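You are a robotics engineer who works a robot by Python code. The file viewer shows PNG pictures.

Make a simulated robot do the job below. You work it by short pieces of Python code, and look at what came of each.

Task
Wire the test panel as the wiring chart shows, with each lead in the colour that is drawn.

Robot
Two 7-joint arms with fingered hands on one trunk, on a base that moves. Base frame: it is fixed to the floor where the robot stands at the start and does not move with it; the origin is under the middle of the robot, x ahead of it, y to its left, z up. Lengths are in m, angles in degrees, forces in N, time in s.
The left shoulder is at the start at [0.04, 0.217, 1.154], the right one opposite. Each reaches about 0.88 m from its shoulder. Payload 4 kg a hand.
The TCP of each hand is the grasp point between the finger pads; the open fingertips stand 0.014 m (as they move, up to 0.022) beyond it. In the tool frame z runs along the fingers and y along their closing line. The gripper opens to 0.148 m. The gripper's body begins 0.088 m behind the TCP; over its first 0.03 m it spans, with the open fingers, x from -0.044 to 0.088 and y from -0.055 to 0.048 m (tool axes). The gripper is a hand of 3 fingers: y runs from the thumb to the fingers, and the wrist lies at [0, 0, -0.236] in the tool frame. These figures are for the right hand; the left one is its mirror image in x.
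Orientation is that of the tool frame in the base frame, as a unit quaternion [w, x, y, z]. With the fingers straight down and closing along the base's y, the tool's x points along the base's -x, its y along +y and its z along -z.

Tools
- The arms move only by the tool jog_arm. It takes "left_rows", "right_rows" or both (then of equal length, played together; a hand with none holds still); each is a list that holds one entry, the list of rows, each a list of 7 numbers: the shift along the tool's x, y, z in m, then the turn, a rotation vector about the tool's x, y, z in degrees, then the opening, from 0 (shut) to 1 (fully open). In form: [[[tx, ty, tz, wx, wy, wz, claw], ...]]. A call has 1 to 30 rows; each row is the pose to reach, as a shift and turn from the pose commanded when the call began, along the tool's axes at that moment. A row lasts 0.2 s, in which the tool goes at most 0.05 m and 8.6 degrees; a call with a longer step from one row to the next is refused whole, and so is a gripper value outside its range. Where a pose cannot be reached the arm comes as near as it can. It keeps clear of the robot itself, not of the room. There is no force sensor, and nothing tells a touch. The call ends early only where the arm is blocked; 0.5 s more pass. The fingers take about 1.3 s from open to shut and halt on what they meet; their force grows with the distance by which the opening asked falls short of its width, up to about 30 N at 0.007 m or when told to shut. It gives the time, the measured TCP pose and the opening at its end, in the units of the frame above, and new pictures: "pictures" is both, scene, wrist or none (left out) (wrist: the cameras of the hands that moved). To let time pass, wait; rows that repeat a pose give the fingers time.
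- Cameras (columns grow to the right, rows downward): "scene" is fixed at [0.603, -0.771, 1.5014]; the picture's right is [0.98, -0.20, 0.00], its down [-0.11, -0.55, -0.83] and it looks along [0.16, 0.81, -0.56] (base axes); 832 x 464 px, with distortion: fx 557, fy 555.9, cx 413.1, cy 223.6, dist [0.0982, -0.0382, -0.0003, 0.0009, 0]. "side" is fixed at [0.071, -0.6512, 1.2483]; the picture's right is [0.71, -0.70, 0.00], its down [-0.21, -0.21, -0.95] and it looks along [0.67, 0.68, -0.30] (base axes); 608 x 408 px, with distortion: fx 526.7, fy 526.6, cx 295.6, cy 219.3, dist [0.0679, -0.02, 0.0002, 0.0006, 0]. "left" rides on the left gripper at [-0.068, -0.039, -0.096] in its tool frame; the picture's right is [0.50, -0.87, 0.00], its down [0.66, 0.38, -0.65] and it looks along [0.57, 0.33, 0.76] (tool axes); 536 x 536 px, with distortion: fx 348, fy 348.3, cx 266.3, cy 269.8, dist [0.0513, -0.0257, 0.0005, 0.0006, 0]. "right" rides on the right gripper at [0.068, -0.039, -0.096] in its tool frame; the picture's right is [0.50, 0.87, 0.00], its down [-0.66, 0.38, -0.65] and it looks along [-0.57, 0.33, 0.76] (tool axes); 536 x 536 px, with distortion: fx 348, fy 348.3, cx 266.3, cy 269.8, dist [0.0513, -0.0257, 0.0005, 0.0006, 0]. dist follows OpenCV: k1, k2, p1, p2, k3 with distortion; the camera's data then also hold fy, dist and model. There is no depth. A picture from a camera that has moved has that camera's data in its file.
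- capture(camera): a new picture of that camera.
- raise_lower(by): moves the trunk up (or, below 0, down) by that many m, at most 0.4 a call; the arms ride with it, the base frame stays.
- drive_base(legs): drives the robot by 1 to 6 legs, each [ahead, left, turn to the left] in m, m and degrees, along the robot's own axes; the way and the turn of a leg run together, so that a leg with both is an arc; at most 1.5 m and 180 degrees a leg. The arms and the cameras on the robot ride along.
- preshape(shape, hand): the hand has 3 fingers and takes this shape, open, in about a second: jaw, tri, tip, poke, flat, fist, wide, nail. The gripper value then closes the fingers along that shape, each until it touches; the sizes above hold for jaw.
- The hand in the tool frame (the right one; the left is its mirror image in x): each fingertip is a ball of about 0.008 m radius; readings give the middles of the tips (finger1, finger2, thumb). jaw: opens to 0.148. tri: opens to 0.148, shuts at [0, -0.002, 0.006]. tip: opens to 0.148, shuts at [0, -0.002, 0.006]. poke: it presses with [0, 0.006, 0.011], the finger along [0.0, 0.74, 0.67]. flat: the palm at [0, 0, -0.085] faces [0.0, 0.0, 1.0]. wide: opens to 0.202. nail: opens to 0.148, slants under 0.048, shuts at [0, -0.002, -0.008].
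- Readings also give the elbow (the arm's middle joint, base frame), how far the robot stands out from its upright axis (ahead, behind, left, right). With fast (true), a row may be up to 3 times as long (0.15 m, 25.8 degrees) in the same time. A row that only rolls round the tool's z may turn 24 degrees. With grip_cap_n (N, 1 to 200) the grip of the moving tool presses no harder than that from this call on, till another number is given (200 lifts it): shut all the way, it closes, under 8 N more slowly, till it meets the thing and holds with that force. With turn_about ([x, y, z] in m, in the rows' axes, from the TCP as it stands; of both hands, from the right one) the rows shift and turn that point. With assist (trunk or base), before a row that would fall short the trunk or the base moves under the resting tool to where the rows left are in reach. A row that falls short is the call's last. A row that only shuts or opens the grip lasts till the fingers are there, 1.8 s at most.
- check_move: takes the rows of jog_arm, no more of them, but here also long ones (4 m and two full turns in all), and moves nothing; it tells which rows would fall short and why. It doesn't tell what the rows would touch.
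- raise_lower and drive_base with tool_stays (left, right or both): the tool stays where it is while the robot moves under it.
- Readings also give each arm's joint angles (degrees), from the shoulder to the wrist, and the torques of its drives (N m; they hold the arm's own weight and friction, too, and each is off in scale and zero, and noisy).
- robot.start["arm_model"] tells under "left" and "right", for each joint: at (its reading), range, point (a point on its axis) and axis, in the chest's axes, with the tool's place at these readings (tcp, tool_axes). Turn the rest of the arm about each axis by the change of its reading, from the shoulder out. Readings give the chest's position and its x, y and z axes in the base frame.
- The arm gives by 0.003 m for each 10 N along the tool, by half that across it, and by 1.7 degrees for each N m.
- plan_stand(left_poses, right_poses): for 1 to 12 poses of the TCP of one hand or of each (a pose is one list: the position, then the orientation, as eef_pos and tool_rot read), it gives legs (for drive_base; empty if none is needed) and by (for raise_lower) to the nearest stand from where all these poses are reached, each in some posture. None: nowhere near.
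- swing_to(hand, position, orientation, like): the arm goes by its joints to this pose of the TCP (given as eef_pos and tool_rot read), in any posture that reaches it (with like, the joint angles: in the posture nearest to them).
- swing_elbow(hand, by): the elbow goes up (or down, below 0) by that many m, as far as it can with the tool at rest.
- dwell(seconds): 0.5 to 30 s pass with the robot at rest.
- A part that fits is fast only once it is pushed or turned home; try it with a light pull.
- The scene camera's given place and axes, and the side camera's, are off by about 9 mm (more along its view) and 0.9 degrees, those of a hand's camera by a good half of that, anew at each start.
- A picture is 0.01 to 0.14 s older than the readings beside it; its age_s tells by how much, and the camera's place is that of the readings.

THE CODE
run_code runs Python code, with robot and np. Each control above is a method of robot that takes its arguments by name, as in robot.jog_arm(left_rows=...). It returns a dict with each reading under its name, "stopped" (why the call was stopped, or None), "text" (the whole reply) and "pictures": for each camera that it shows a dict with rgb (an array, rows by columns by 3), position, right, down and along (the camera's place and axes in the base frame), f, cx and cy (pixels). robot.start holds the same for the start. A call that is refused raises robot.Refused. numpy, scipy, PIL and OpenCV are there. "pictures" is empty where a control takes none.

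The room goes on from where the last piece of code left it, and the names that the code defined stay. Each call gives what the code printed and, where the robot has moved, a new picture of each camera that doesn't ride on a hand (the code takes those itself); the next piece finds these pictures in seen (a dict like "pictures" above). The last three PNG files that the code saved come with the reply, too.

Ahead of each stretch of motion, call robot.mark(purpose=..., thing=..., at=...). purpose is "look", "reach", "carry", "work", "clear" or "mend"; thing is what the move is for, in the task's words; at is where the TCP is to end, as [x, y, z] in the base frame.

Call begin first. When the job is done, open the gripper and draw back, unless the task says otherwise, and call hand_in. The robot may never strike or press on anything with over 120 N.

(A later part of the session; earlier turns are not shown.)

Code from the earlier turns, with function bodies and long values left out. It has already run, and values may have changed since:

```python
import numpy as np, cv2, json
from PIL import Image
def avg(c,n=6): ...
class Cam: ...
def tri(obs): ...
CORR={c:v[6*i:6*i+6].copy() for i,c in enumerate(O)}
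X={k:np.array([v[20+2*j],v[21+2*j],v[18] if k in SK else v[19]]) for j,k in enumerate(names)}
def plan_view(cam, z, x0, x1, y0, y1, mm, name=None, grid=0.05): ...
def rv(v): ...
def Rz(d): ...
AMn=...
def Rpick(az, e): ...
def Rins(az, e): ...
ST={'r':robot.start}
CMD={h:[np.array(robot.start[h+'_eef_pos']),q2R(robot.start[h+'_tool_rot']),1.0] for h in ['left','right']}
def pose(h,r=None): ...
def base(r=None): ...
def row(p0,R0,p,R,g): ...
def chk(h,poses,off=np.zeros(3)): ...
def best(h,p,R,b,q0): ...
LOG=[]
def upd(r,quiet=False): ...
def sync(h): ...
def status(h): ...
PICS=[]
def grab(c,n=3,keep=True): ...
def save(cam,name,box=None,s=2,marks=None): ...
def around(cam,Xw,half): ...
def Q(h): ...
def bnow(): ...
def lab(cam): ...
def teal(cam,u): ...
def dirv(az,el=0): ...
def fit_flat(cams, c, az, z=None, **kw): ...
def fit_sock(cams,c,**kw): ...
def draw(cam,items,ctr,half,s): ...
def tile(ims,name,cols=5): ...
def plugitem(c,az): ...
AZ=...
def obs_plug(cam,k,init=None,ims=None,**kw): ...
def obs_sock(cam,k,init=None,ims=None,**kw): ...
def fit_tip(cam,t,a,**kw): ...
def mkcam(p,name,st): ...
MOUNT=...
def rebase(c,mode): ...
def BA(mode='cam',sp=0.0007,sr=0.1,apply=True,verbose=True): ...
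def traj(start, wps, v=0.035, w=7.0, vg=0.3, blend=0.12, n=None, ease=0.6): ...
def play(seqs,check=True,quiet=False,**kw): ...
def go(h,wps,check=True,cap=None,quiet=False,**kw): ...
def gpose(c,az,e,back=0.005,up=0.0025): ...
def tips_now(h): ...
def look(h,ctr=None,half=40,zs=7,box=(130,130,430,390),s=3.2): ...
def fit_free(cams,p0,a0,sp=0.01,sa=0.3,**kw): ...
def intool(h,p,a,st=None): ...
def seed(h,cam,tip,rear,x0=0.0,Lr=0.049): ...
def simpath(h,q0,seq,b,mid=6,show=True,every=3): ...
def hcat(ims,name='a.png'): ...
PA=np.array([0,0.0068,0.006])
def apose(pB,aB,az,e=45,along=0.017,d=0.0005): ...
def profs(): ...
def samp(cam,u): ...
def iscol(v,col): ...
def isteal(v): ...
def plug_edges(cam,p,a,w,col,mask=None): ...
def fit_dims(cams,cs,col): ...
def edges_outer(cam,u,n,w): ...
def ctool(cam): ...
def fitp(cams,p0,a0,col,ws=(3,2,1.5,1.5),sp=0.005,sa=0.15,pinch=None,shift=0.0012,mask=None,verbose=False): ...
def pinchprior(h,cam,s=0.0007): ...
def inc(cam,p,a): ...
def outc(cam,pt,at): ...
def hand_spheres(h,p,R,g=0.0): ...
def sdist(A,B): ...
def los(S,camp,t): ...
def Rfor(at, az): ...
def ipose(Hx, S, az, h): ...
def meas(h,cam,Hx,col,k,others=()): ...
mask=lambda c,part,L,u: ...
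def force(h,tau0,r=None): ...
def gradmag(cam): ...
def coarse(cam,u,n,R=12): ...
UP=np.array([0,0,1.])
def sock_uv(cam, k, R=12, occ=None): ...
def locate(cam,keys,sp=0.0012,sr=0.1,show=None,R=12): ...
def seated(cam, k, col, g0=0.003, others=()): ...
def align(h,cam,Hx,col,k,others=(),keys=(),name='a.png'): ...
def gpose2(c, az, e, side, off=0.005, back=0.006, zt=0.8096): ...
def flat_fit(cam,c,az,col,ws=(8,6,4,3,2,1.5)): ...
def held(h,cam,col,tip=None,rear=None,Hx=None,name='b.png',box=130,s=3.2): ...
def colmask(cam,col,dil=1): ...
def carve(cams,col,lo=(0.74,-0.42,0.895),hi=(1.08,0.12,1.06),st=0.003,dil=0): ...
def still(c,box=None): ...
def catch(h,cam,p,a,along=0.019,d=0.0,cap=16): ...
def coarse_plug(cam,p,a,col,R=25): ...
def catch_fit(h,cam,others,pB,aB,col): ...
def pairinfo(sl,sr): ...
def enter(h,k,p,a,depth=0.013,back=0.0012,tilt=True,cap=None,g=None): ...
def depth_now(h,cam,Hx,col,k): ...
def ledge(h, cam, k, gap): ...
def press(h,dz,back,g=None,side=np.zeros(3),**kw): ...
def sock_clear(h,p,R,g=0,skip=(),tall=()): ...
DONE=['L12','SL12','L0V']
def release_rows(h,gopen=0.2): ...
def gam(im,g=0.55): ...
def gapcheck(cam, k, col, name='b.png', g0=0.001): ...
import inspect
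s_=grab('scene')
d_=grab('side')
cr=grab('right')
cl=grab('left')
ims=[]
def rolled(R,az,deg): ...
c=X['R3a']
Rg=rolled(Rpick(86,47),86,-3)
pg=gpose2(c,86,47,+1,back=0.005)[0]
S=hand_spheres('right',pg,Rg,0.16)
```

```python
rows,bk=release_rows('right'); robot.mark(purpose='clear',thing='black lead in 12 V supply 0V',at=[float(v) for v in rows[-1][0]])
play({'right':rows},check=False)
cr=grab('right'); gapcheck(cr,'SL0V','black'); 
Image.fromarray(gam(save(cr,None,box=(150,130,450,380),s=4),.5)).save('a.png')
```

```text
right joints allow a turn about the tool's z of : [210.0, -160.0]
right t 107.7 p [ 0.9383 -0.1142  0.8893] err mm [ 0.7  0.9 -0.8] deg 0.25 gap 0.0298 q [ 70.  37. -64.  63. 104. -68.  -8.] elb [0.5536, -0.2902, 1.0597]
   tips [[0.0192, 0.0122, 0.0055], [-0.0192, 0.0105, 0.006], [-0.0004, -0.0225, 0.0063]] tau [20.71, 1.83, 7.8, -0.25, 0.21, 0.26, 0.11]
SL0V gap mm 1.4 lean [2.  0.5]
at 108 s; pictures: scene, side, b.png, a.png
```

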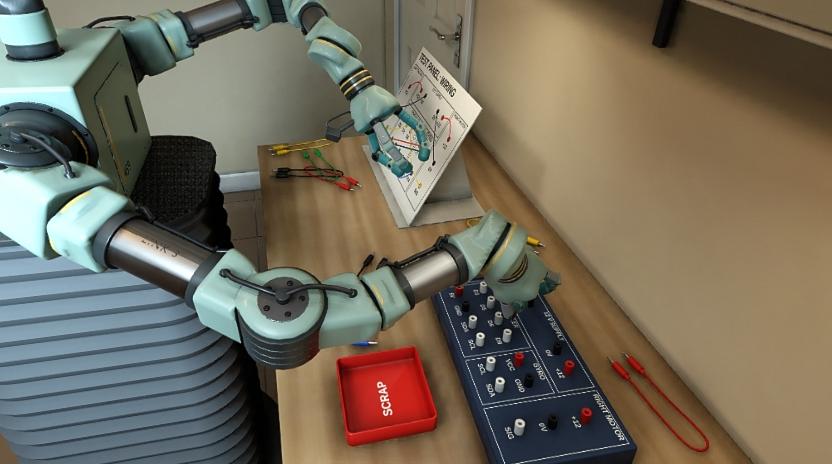

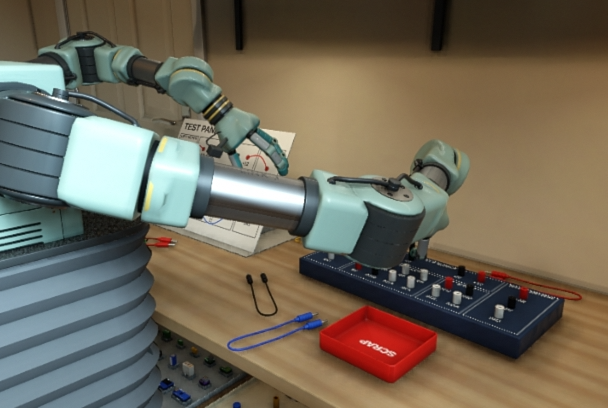

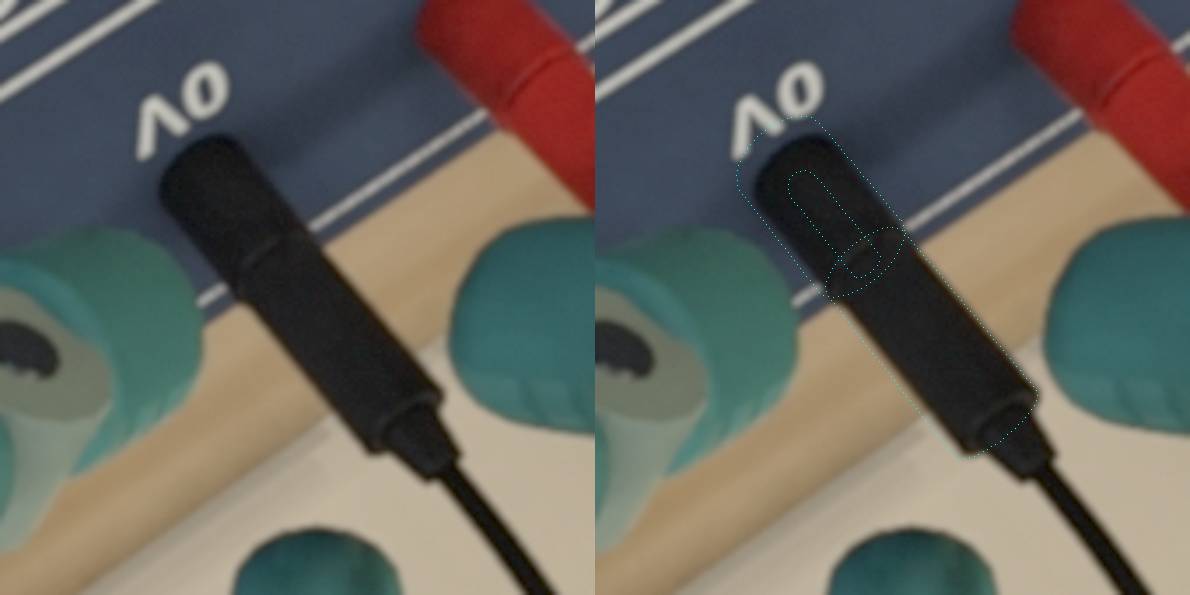

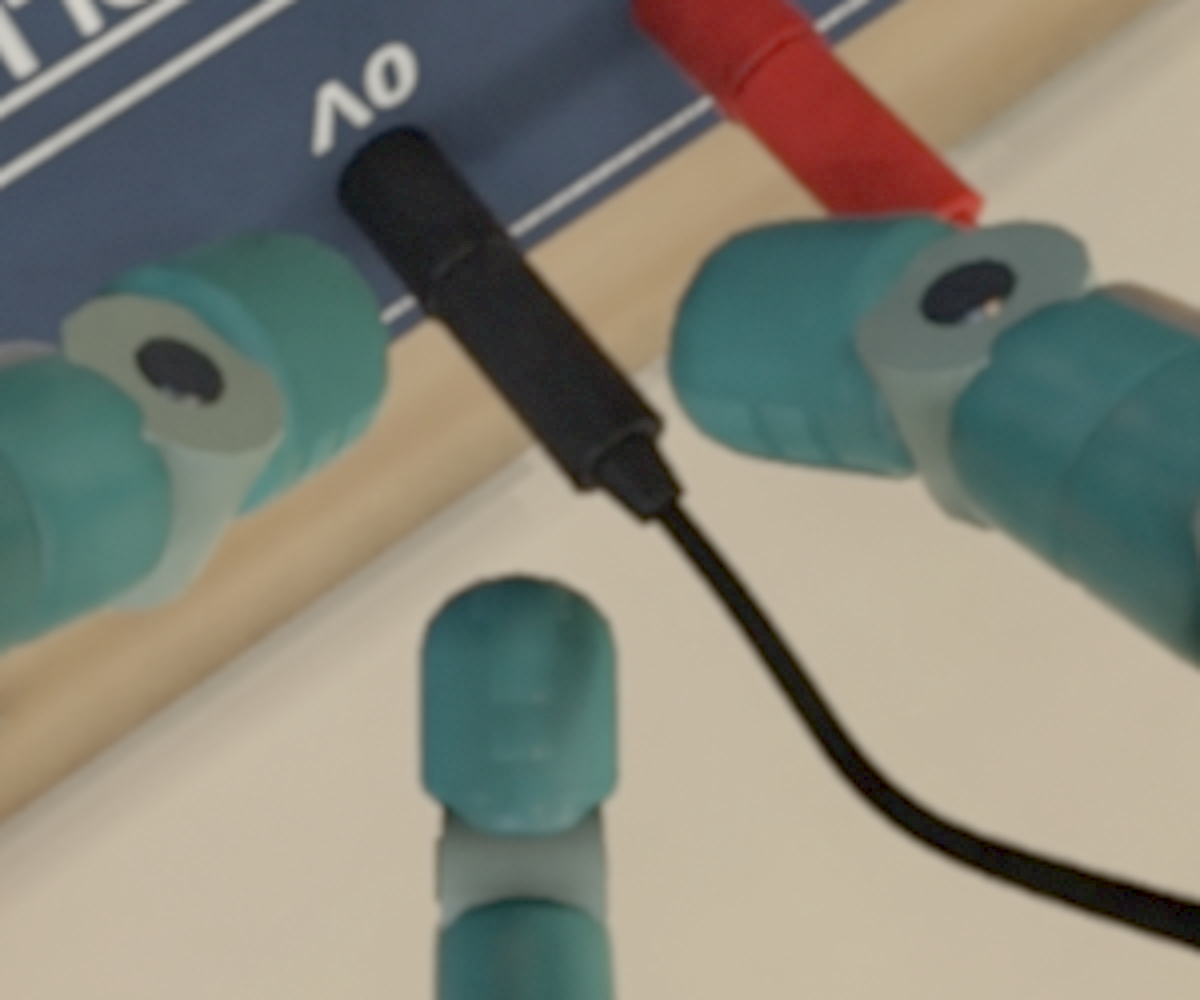

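```python
DONE.append('SL0V')
src='''
def Rr(az,e,roll): return Rins(az,e)@Rz(roll)
def leg_to(tx,ty,th):
    b=base(); d=Rz(-b[2])[:2,:2]@np.array([tx-b[0],ty-b[1]]); t=np.radians(th-b[2])
    if abs(t)>1e-3: d=np.linalg.solve(np.array([[np.sin(t),-(1-np.cos(t))],[1-np.cos(t),np.sin(t)]])/t,d)
    return [float(d[0]),float(d[1]),float(np.degrees(t))]
def before(p,R,B):
    # the pose now that the base move to B=(x,y,heading) turns into (p,R)
    b=base(); M=Rz(b[2]-B[2]); return np.r_[b[:2],0]+M@(np.array(p)-np.r_[B[:2],0]),M@R
def after(p,R,B):
    b=base(); M=Rz(B[2]-b[2]); return np.r_[B[:2],0]+M@(np.array(p)-np.r_[b[:2],0]),M@R
def drive(legs,**kw):
    b0=base(); old={h:(pose(h),CMD[h][0].copy(),CMD[h][1].copy()) for h in CMD}
    r=upd(robot.drive_base(legs=legs,**kw)); sync('left'); sync('right'); print('base',base(),np.round(bnow(),4)); return r
'''
exec(src); open('lib28.py','w').write(src)
B1=(0.240,-0.27,47)
pT,RT=before([1.01,-0.31,0.95],Rpick(86,47),B1); print(pT,leg_to(*B1))
p0=CMD['right'][0]; R0=CMD['right'][1]; z=R0[:,2]
for sg in (1,-1):
    wps=[(p0-z*0.03+bk*0.02,R0,0.2),(p0-z*0.07+bk*0.07+[0,-0.02,0],Rr(42,45,sg*15),0.2),(np.array([0.78,-0.33,0.97]),Rr(41,46,sg*100),0.18),(pT,RT,0.16)]
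    seq=traj(tuple(CMD['right']),wps,v=0.04,w=8); print(len(seq)); print(simpath('right',Q('right'),seq,bnow(),every=4)[0])
```

```text
[ 0.7195 -0.4657  0.95  ] [-0.14236240368112515, -0.3767455831322333, 46.6]
30
0 [ 70.  38. -64.  65. 104. -68.  -8.] e 0.0 tcp [ 0.93 -0.12  0.9 ] wr [ 0.82 -0.23  1.08] el [ 0.55 -0.3   1.06]
4 [ 67.  53. -61.  80. 110. -67.   4.] e 0.0 tcp [ 0.87 -0.19  0.93] wr [ 0.75 -0.3   1.1 ] el [ 0.49 -0.38  1.07]
8 [ 66.  63. -60.  85. 116. -65.  25.] e 0.0 tcp [ 0.84 -0.24  0.95] wr [ 0.71 -0.35  1.12] el [ 0.44 -0.41  1.09]
12 [ 67.  69. -62.  85. 122. -66.  52.] e 0.0 tcp [ 0.81 -0.28  0.96] wr [ 0.68 -0.39  1.13] el [ 0.41 -0.43  1.11]
16 [ 68.  75. -64.  84. 130. -68.  79.] e 0.0 tcp [ 0.78 -0.33  0.97] wr [ 0.66 -0.44  1.14] el [ 0.38 -0.45  1.12]
20 [ 68.  79. -66.  79. 137. -70. 101.] e 0.0 tcp [ 0.76 -0.38  0.96] wr [ 0.63 -0.49  1.13] el [ 0.35 -0.45  1.13]
24 [ 67.  81. -67.  72. 143. -74. 120.] e 0.0 tcp [ 0.74 -0.43  0.96] wr [ 0.61 -0.53  1.13] el [ 0.34 -0.46  1.13]
28 [ 67.  82. -68.  66. 147. -78. 134.] e 0.0 tcp [ 0.72 -0.46  0.95] wr [ 0.6  -0.56  1.12] el [ 0.34 -0.46  1.13]
29 [ 67.  82. -68.  65. 148. -79. 137.] e 0.0001 tcp [ 0.72 -0.47  0.95] wr [ 0.6  -0.57  1.12] el [ 0.34 -0.46  1.13]
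16.05926487935639
30
0 [ 70.  38. -64.  65. 104. -68.  -8.] e 0.0 tcp [ 0.93 -0.12  0.9 ] wr [ 0.82 -0.23  1.08] el [ 0.55 -0.3   1.06]
4 [ 66.  53. -59.  80. 108. -68. -15.] e 0.0 tcp [ 0.87 -0.19  0.93] wr [ 0.75 -0.3   1.1 ] el [ 0.49 -0.37  1.07]
8 [ 61.  61. -53.  85. 114. -70. -43.] e 0.0 tcp [ 0.84 -0.24  0.95] wr [ 0.71 -0.35  1.12] el [ 0.44 -0.41  1.08]
12 [ 57.  66. -46.  85. 119. -74. -78.] e 0.0 tcp [ 0.81 -0.28  0.96] wr [ 0.69 -0.39  1.13] el [ 0.41 -0.42  1.08]
16 [  51.   71.  -39.   84.  124.  -78. -115.] e 0.0 tcp [ 0.78 -0.33  0.97] wr [ 0.66 -0.44  1.14] el [ 0.38 -0.44  1.09]
20 [  43.   73.  -30.   78.  129.  -83. -154.] e 0.0 tcp [ 0.76 -0.38  0.96] wr [ 0.63 -0.49  1.13] el [ 0.36 -0.44  1.09]
24 [  33.   57.   12.   72.  121. -119. -170.] e 0.0 tcp [ 0.74 -0.43  0.96] wr [ 0.61 -0.53  1.13] el [ 0.39 -0.41  1.01]
28 [  43.   43.   36.   68.  122. -162. -170.] e 0.0054 tcp [ 0.72 -0.46  0.95] wr [ 0.6  -0.56  1.13] el [ 0.45 -0.36  0.99]
29 [  42.   44.   35.   70.  124. -162. -170.] e 0.0144 tcp [ 0.72 -0.47  0.95] wr [ 0.59 -0.56  1.13] el [ 0.45 -0.37  0.99]
-1
at 108 s; pictures: none, as the robot has not moved
```

```python
wps=[(p0-z*0.03+bk*0.02,R0,0.2),(p0-z*0.07+bk*0.07+[0,-0.02,0],Rr(42,45,15),0.2),(np.array([0.79,-0.33,0.97]),Rr(41,46,100),0.18),(pT,RT,0.16)]
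seq=traj(tuple(CMD['right']),wps,v=0.04,w=8)
pk=before(pg,Rg,B1); t=chk('right',[(s[0],s[1]) for s in seq[3::4]]+[(pT,RT),pk]); print(t['text'])
```

```text
right hand would fall short: row 9 (row 9: joint 6, 7 at its end (1 is at the shoulder); short by 0.154 m and 6.0 degrees; another posture of the arm reaches the last pose; with assist the robot looks for a place from which the rows are in reach)
right fingertips at the last pose, as now bent (base frame): [[0.812, -0.465, 0.809], [0.787, -0.433, 0.808], [0.818, -0.433, 0.831]]
at 108 s; pictures: scene, side
```

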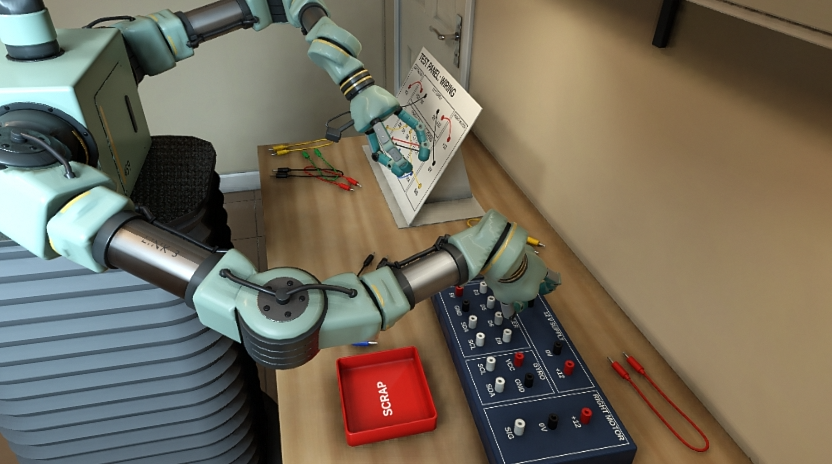

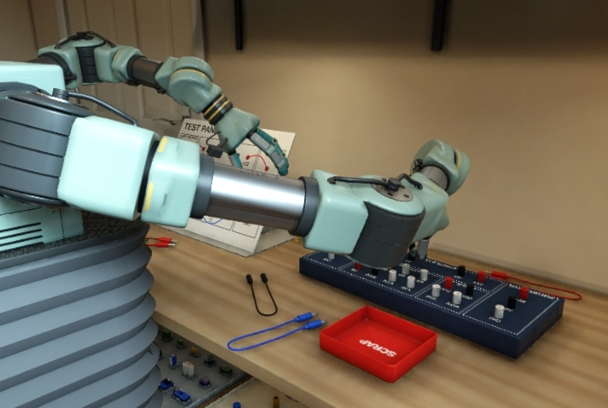

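```python
src='''
def cont(rows):
    prev=np.zeros(3)
    for r in rows:
        w=np.array(r[3:6]); n=np.linalg.norm(w)
        if n>90:
            w2=w*(n-360)/n
            if np.linalg.norm(w2-prev)<np.linalg.norm(w-prev): w=w2
        r[3:6]=[float(x) for x in w]; prev=w
    return rows
def chk(h,poses):
    p0,R0,g=CMD[h]; return robot.check_move(**{h+'_rows':[cont([row(p0,R0,np.array(x[0]),x[1],g) for x in poses])]})
_s=open('lib9.py').read(); _s=_s[_s.index('def play'):_s.index('def go')]
_s=_s.replace("[[row(CMD[h][0],CMD[h][1],*s[i]) for i in idx]]","[cont([row(CMD[h][0],CMD[h][1],*s[i]) for i in idx])]").replace("[[row(CMD[h][0],CMD[h][1],*x) for x in s[i:i+m]]]","[cont([row(CMD[h][0],CMD[h][1],*x) for x in s[i:i+m]])]")
exec(_s)
'''
exec(src); open('lib29.py','w').write(src); print(_s.count('cont('))
t=chk('right',seq[3::4]+[(pT,RT),pk]); print(t['text'])
```

```text
2
every row is in reach
right fingertips at the last pose, as now bent (base frame): [[0.812, -0.465, 0.809], [0.787, -0.433, 0.808], [0.818, -0.433, 0.831]]
at 108 s; pictures: scene, side
```

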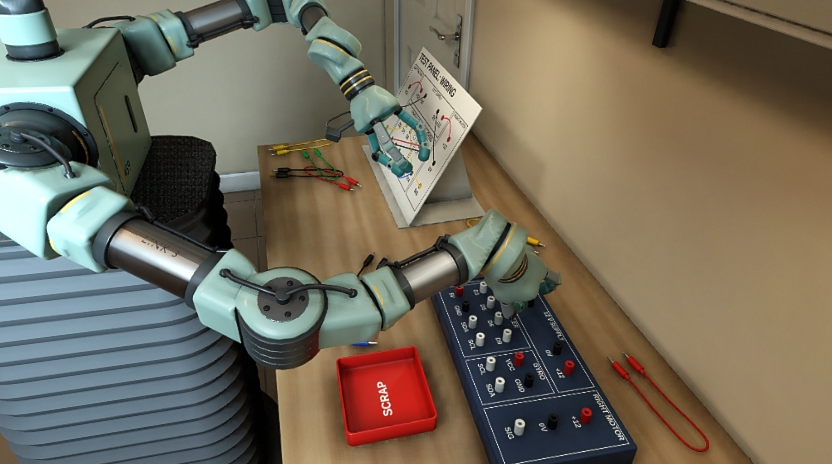

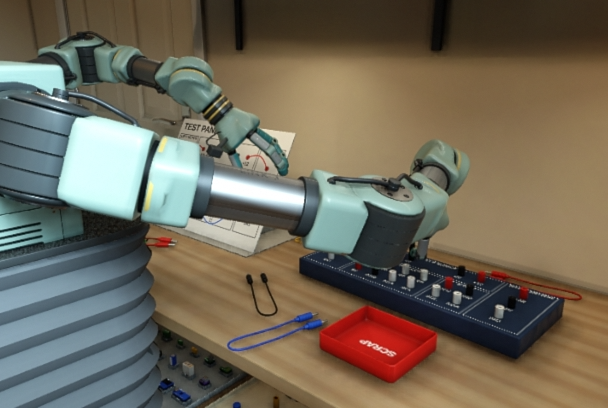

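```python
robot.mark(purpose='reach',thing='red lead behind the panel',at=[float(v) for v in pg])
play({'right':seq})
s_=grab('scene'); d_=grab('side'); cl=grab('left'); KEEP=[s_,d_,cl]
drive([leg_to(*B1)]); status('right'); status('left')
s2=grab('scene'); cr=grab('right'); hcat([save(s_,None,box=(380,180,680,464),s=3),save(cr,None,s=1.6,marks=[X['R3a'],X['R3b'],X['SR12'],X['R12']])],'a.png')
```

```text
right joints allow a turn about the tool's z of : [40.0, -310.0]
right t 114.7 p [ 0.7197 -0.4675  0.9517] err mm [ 0.2 -1.8  1.7] deg 0.17 gap 0.0244 q [ 70.  82. -71.  66. 148. -78. 136.] elb [0.3338, -0.4587, 1.14]
   tips [[0.0171, 0.0101, 0.0063], [-0.0171, 0.0096, 0.0059], [0.0, -0.0202, 0.0055]] tau [9.96, 5.62, 9.07, -1.44, 0.38, 0.42, 0.12]
base (0.2351, -0.2732, 45.8, 1.1542) [ 0.2333 -0.2693 45.7819  1.1542]
right t 118.0 p [ 0.9991 -0.3193  0.951 ] err mm [0. 0. 0.] deg 0.0 gap 0.0244 q [ 70.  82. -71.  66. 149. -78. 136.] elb [0.7252, -0.5866, 1.1388]
   tips [[0.0171, 0.0101, 0.0063], [-0.0171, 0.0096, 0.0059], [0.0, -0.0202, 0.0055]] tau [10.66, 6.88, 8.36, -1.17, 0.51, 0.24, 0.02]
left t 118.0 p [0.6225 0.1347 1.019 ] err mm [0. 0. 0.] deg 0.0 gap 0.0395 q [ 104.   32. -102.  112. -126.   56. -148.] elb [0.2079, 0.2538, 1.2322]
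   tips [[-0.026, 0.0148, 0.0066], [0.0245, 0.0135, 0.0062], [0.0004, -0.0286, 0.006]] tau [11.36, -0.72, 8.86, -1.16, -0.51, -0.4, 0.13]
at 118 s; pictures: scene, side, a.png
```

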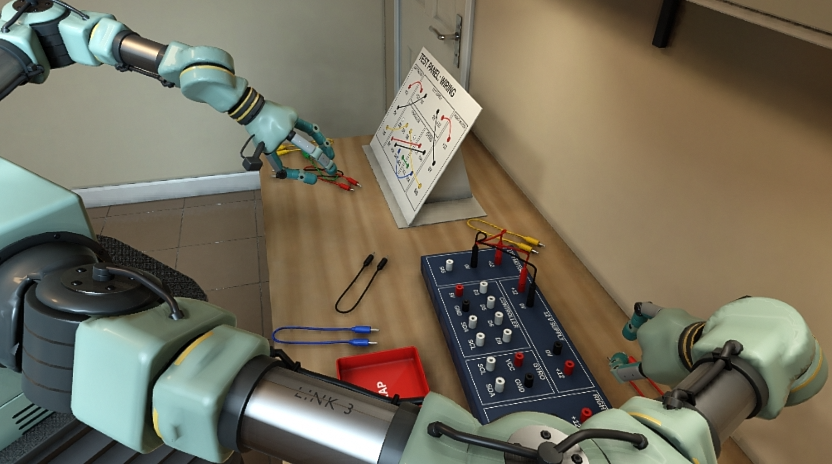

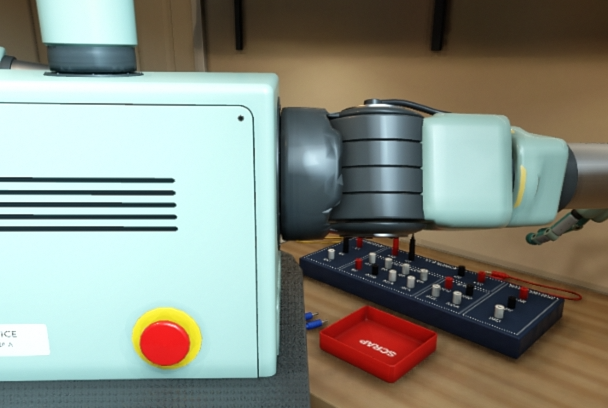

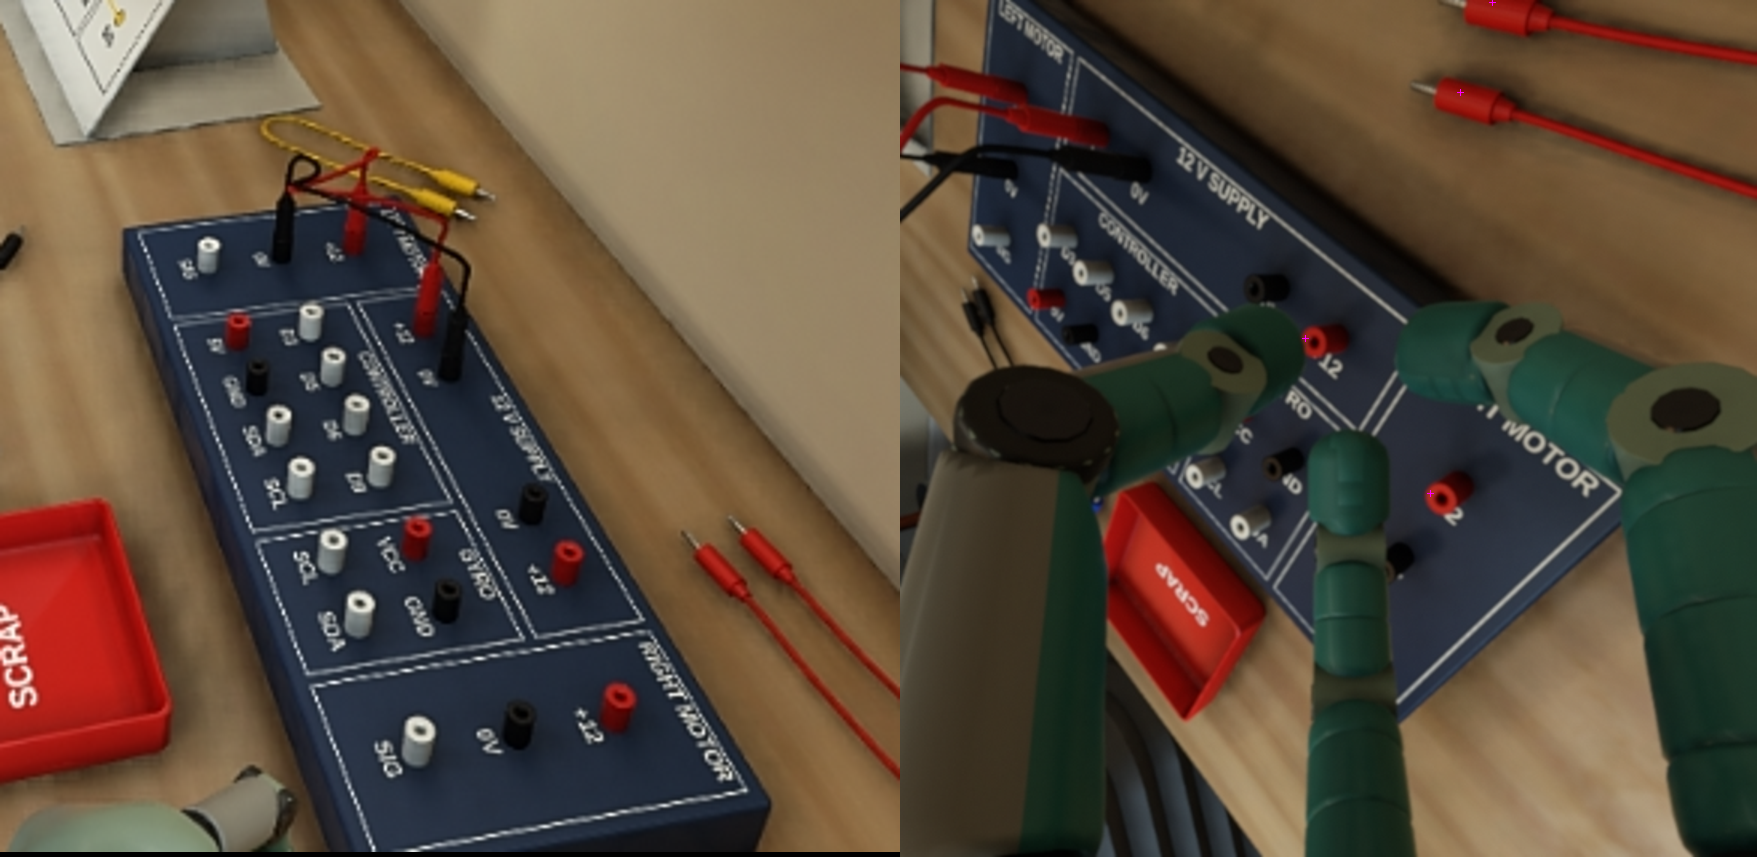

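```python
cl=grab('left'); 
ims=[]; ob=[]
for k in ['R12','SR12','SR0V','D6','D5','D3','GSDA','GGND','V5','LSIG']:
    uv,c,e=sock_uv(cr,k,14); ob.append((k,uv)); ims.append(draw(cr,[('sock',c,UP)],c-[0,0,.009],25,4)); print(k,((cr.onz(uv,X[k][2])-X[k])*1e3).round(1),round(e,2))
tile(ims,'a.png'); save(cl,'b.png',s=1.6,marks=[X[k] for k in X])
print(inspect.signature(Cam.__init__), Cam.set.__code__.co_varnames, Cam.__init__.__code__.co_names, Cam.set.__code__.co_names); print(cr.raw.keys()); print(ST['r']['text'][:1500])
```

```text
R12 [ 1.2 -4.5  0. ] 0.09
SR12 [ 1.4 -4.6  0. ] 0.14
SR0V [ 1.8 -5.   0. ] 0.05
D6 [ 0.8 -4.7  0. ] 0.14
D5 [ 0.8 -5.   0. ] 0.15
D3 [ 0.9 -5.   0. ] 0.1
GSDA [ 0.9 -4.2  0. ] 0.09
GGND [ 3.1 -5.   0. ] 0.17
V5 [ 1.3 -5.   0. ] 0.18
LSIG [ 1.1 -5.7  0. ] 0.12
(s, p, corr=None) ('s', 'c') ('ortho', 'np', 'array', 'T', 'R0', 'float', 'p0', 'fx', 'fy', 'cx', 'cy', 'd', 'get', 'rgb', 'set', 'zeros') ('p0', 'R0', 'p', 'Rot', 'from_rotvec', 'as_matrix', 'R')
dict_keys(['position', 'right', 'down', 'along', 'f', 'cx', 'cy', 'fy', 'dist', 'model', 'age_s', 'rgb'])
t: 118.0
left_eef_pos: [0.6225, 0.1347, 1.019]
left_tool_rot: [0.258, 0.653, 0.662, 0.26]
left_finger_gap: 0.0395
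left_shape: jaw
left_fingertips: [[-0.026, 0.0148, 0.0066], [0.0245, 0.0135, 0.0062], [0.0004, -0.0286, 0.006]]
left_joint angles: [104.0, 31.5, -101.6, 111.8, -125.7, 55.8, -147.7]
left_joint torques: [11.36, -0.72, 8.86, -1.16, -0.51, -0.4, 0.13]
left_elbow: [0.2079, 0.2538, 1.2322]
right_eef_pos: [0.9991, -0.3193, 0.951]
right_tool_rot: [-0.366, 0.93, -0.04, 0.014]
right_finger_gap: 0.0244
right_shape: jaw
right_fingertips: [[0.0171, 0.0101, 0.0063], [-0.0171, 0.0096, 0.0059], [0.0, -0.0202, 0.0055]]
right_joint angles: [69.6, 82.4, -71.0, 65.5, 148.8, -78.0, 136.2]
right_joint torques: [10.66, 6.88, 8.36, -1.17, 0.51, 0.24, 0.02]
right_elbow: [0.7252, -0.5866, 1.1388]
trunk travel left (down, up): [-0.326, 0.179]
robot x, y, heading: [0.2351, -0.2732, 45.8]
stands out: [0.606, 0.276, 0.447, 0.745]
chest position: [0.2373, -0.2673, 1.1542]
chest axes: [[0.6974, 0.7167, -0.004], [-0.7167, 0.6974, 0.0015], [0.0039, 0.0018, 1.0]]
at 118 s; pictures: a.png, b.png
```

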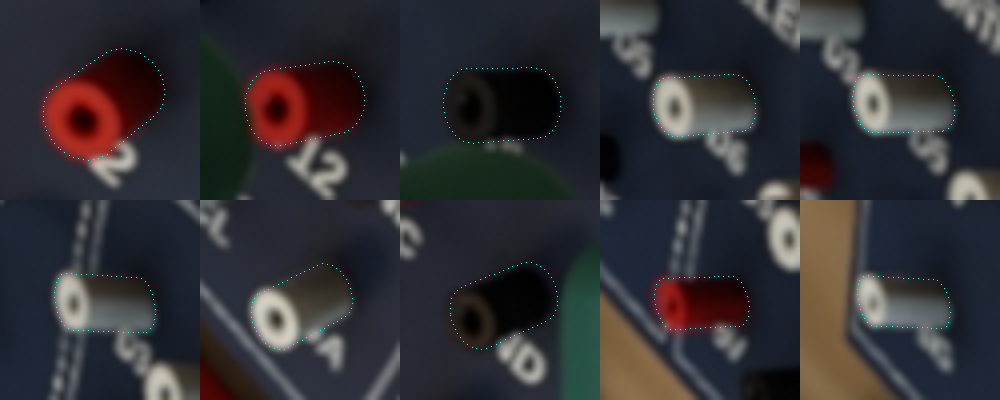

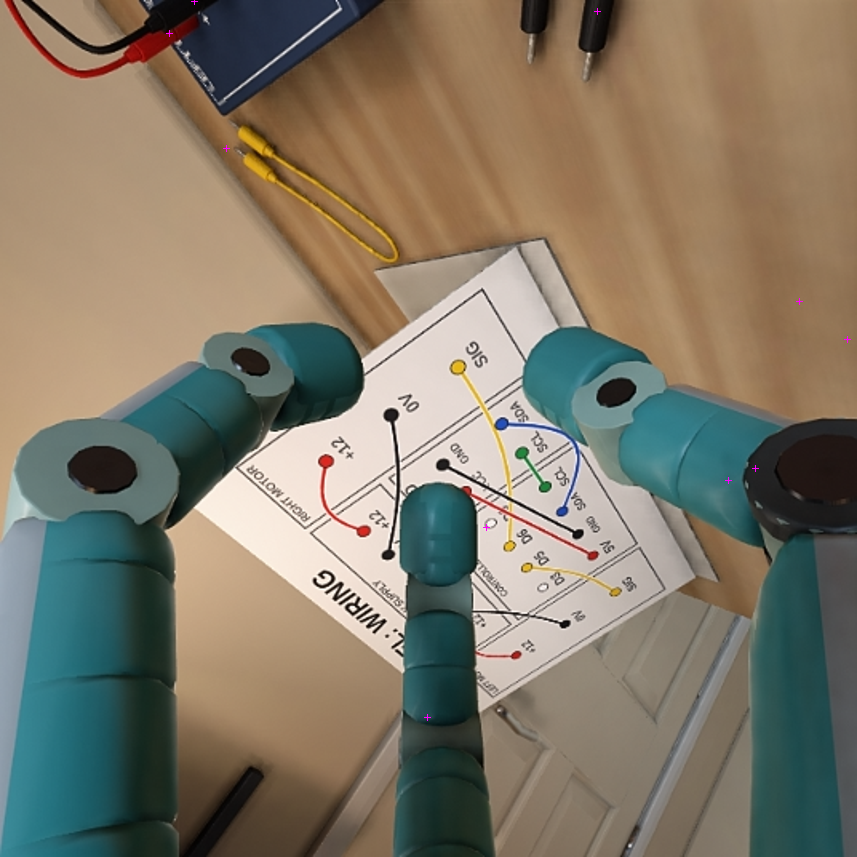

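```python
src='''
ODO=np.zeros(3)
def _shift(r,d):
    for k in ['left_eef_pos','right_eef_pos','left_elbow','right_elbow','chest position']: r[k]=list(np.array(r[k])+d)
    b=list(r['robot x, y, heading']); r['robot x, y, heading']=[round(float(b[0]+d[0]),4),round(float(b[1]+d[1]),4),b[2]]
def upd(r,quiet=False):
    _shift(r,ODO); ST['r']=r; LOG.append({k:v for k,v in r.items() if k not in('pictures',)})
    if r.get('stopped'): print('STOPPED',r['stopped'])
    for k in [k for k in r if k not in robot.start and k!='pictures' and 'allow a turn' not in k]: print(k,':',r[k])
    return r
def reodo(d):
    d=np.r_[d[:2],0]; ODO[:]=ODO+d; ST['r']=dict(ST['r']); _shift(ST['r'],d)
    for h in CMD: CMD[h][0]=CMD[h][0]+d
    print('ODO',(ODO*1e3).round(1))
def grab(c,n=3,keep=True):
    p=dict(avg(c,n))
    if c in MOUNT: p['position']=list(np.array(p['position'])+ODO)
    cam=Cam(p,CORR[c]); cam.name=c; cam.raw=p; cam.st=ST['r']
    if keep: PICS.append(cam); cam.id=len(PICS)-1
    return cam
def sockoff(cam,keys,R=14,name=None):
    o=[]; ims=[]
    for k in keys:
        uv,c,e=sock_uv(cam,k,R); o.append(cam.onz(uv,X[k][2])-X[k]); ims.append(draw(cam,[('sock',c,UP)],c-[0,0,.009],30,4))
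    o=np.array(o); print('sockoff',dict(zip(keys,(o[:,:2]*1e3).round(1).tolist())))
    if name: tile(ims,name)
    return np.median(o,0)
'''
exec(src); open('lib30.py','w').write(src)
reodo([-0.0012,0.0048]); cr=grab('right'); sockoff(cr,['R12','SR12','D6'])
c,az=flat_fit(cr,X['R3a'],AZ['R3a'],'red'); print(c,az,X['R3a'])
# panel's back edge in this picture
Image.fromarray(gam(save(cr,None,s=2,marks=[[0.9885,y,0.842] for y in np.arange(-0.38,0,0.04)]),.7)).save('a.png')
print(chk('right',[(pg+[0,0,.013],Rg),(pg-[0,0,.006],Rg)])['text'])
print(simpath('right',Q('right'),traj(tuple(CMD['right']),[(pg,Rg,.16)]),bnow())[0])
```

```text
ODO [-1.2  4.8  0. ]
sockoff {'R12': [0.0, 0.4], 'SR12': [0.3, 0.1], 'D6': [-0.4, 0.1]}
[ 1.0556 -0.2319  0.806 ] 101.93572280184466 [ 1.0577 -0.2314  0.806 ]
every row is in reach
right fingertips at the last pose, as now bent (base frame): [[1.073, -0.245, 0.804], [1.039, -0.243, 0.802], [1.056, -0.222, 0.823]]
0 [ 68.  80. -71.  63. 148. -77. 134.] e 0.0 tcp [ 1.   -0.31  0.94] wr [ 0.99 -0.47  1.11] el [ 0.73 -0.57  1.13]
3 [ 63.  66. -69.  46. 148. -73. 122.] e 0.0001 tcp [ 1.04 -0.26  0.86] wr [ 1.02 -0.42  1.03] el [ 0.76 -0.5   1.08]
5 [ 62.  56. -66.  29. 148. -77. 115.] e 0.0 tcp [ 1.05 -0.24  0.82] wr [ 1.03 -0.4   0.99] el [ 0.76 -0.44  1.06]
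15.563034144600152
at 118 s; pictures: scene, side, a.png
```

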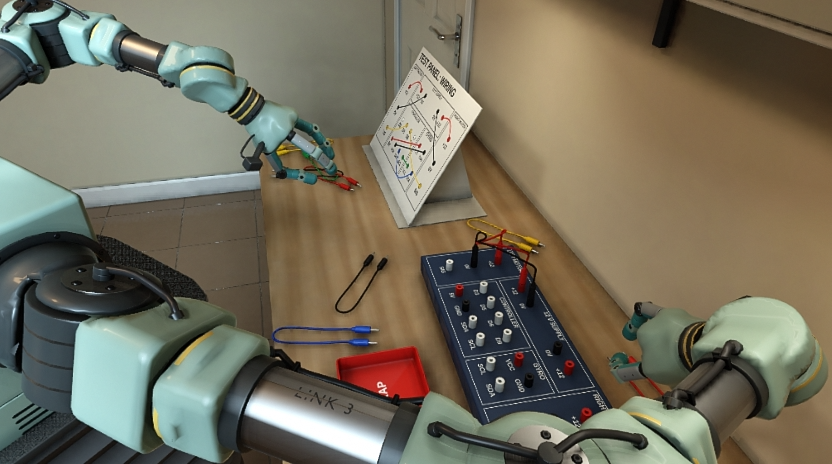

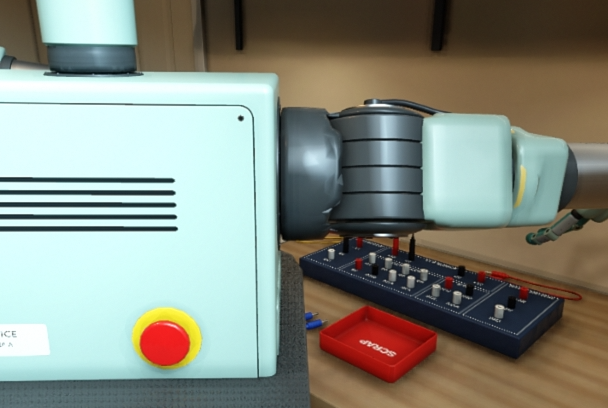

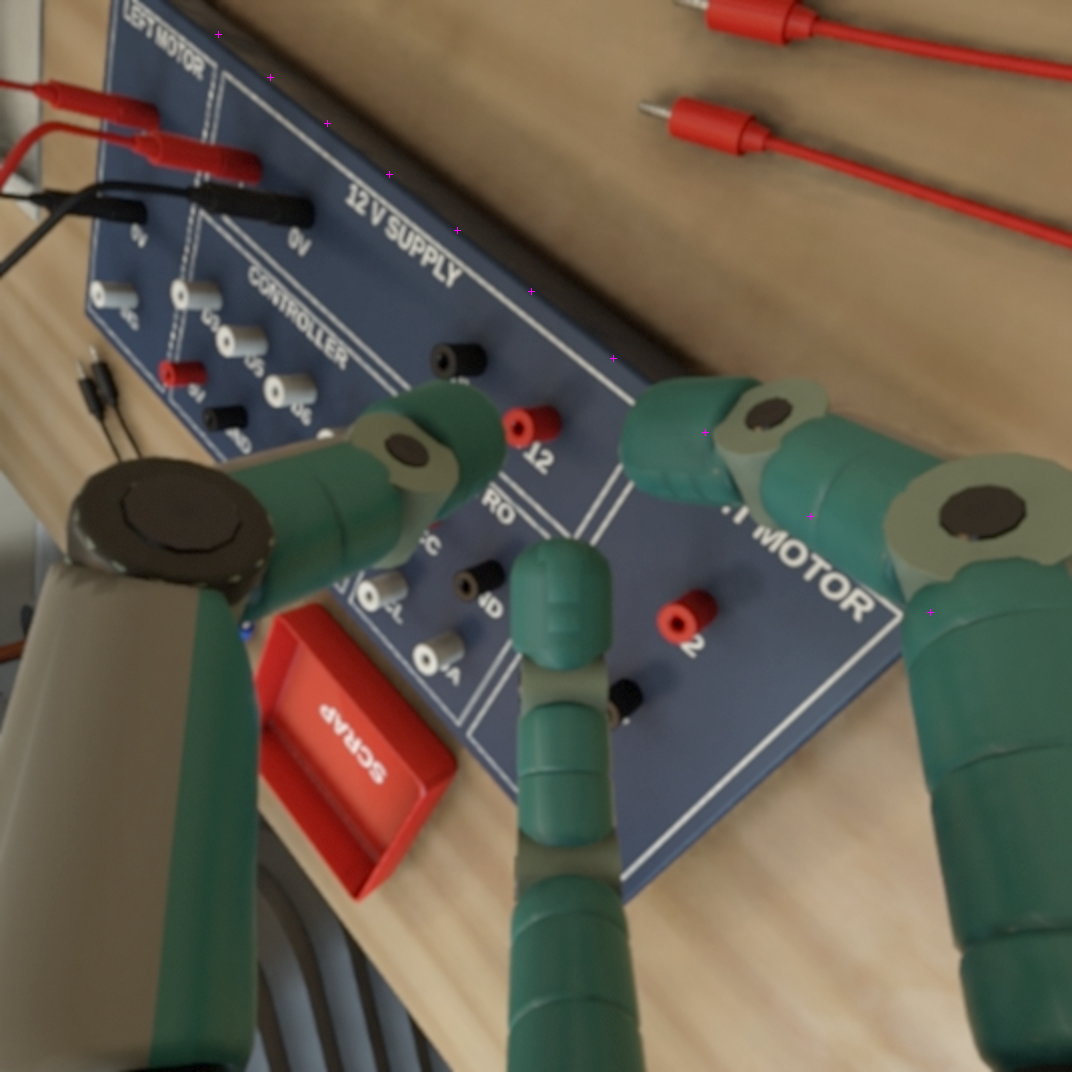

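```python
X['R3a']=c; AZ['R3a']=az; hd=89
Rg=rolled(Rpick(hd,47),hd,-3); pg=gpose2(c,hd,47,+1,back=0.005)[0]; pg[2]+=0.0005
f=pg+np.array([[.0171,.0101,.006],[-.0171,.0096,.006]])@Rg.T; print(f)
robot.mark(purpose='reach',thing='red lead behind the panel',at=[float(v) for v in pg])
go('right',[(pg+[-0.002,-0.02,0.055],Rg,0.16),(pg+[0,0,0.013],Rg,0.16)],v=0.025)
cr=grab('right'); s_=grab('scene'); c2,az2=flat_fit(cr,c,az,'red'); offc=ctool(cr)[0]-CMD['right'][0]; print(c2,az2,offc*1e3)
hcat([gam(draw(cr,[plugitem(c2,az2)],c2,200,2.2),.7),gam(save(s_,None,box=around(s_,c2,110),s=4),.8)],'a.png')
```

```text
[[ 1.0681 -0.2405  0.8111]
 [ 1.0339 -0.2395  0.8096]]
right t 121.1 p [ 1.0513 -0.2351  0.8349] err mm [0.8 1.8 0.5] deg 0.08 gap 0.0244 q [ 61.  56. -56.  28. 141. -83. 117.] elb [np.float64(0.7645000000000001), np.float64(-0.44029999999999997), np.float64(1.0642)]
   tips [[0.0171, 0.0101, 0.0063], [-0.0171, 0.0096, 0.0059], [0.0, -0.0202, 0.0055]] tau [14.38, 7.38, 5.91, -0.77, 0.52, 0.15, 0.03]
[ 1.0562 -0.2321  0.806 ] 101.36592879431949 [ 0.9751  0.945  -0.4926]
at 121 s; pictures: scene, side, a.png
```

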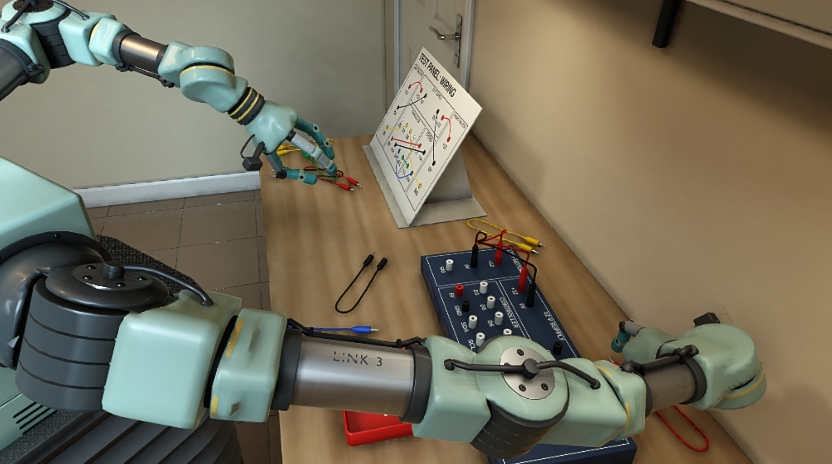

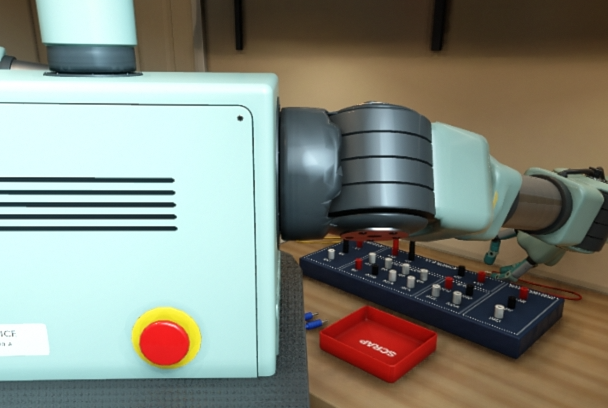

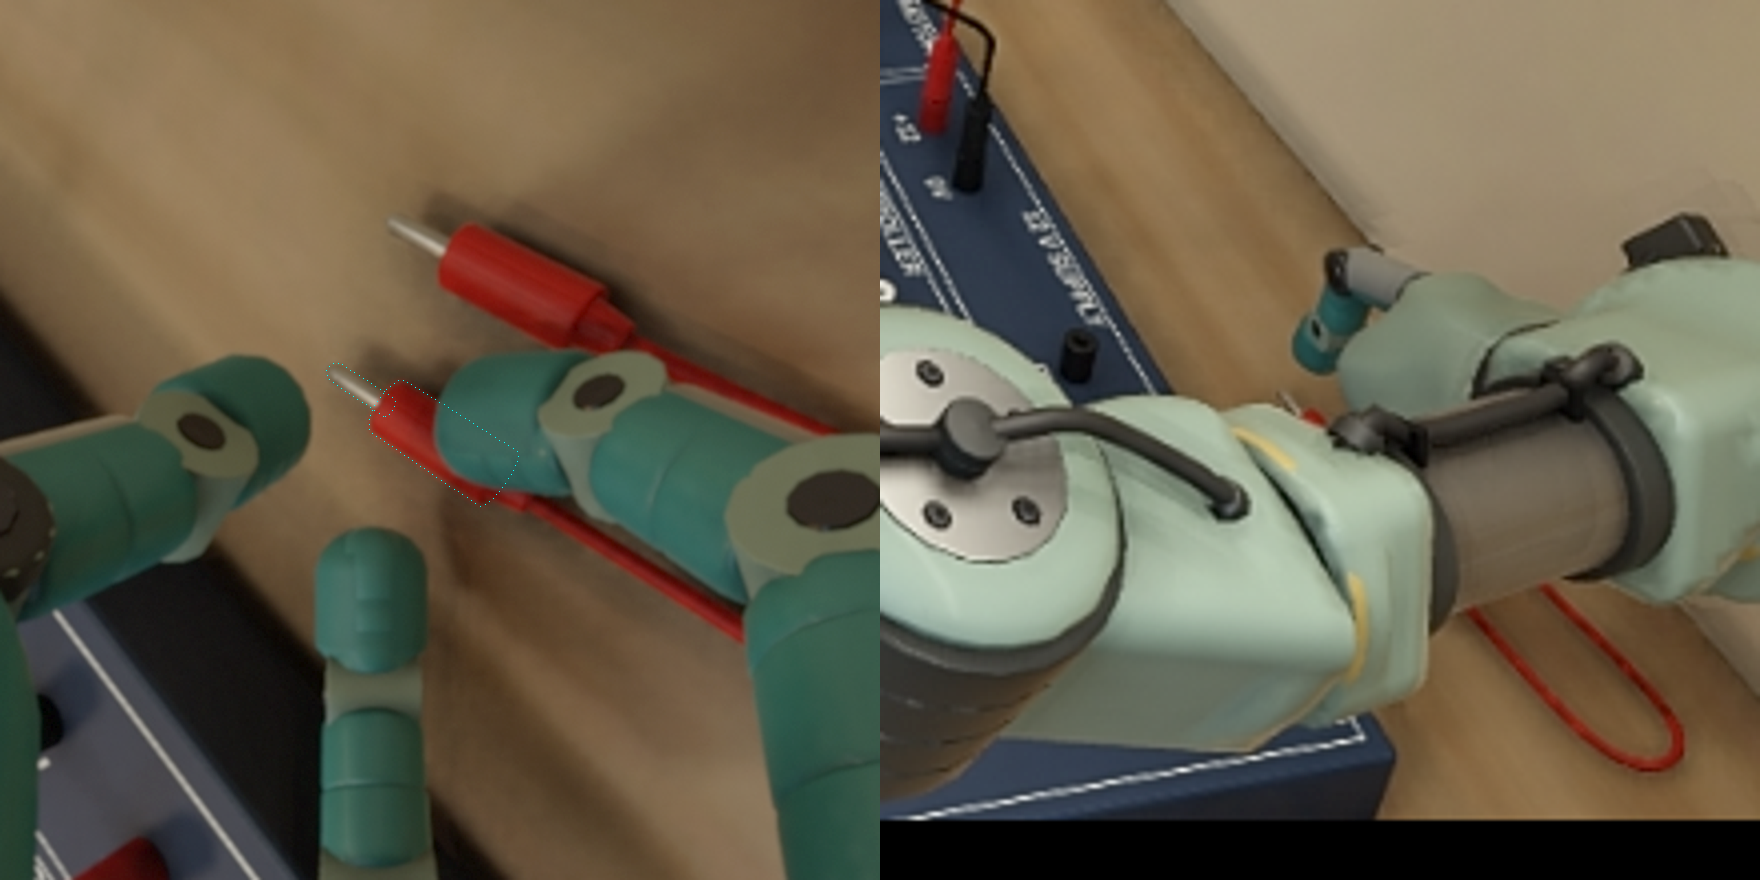

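```python
sA,dA=KEEP[0],KEEP[1]
hcat([gam(save(sA,None,box=(600,0,832,120),s=4),.6),gam(save(dA,None,box=(200,0,608,120),s=2),.6)],'a.png')
b1=tri([(sA,np.array([660.,46])),(dA,np.array([437.,50]))]); print('bracket foot',b1)
for x in (0.8,0.85,0.9,0.95,1.0):
    o=[]
    for uv in [(690,0),(831,48)]:
        d=sA.ray(np.array(uv,float)); t=(x+0.0-sA.p[0]-0.07*(-sA.p[1])*0)/d[0]; o.append((sA.p+d*t).round(3))
    print(x,o)
```

```text
bracket foot [ 1.1282 -0.0134  1.2518]
0.8 [array([ 0.8  , -0.501,  1.433]), array([ 0.8  , -0.589,  1.435])]
0.85 [array([ 0.85 , -0.432,  1.416]), array([ 0.85 , -0.542,  1.418])]
0.9 [array([ 0.9  , -0.364,  1.399]), array([ 0.9  , -0.495,  1.402])]
0.95 [array([ 0.95 , -0.295,  1.383]), array([ 0.95 , -0.449,  1.385])]
1.0 [array([ 1.   , -0.226,  1.366]), array([ 1.   , -0.402,  1.369])]
at 121 s; pictures: a.png
```

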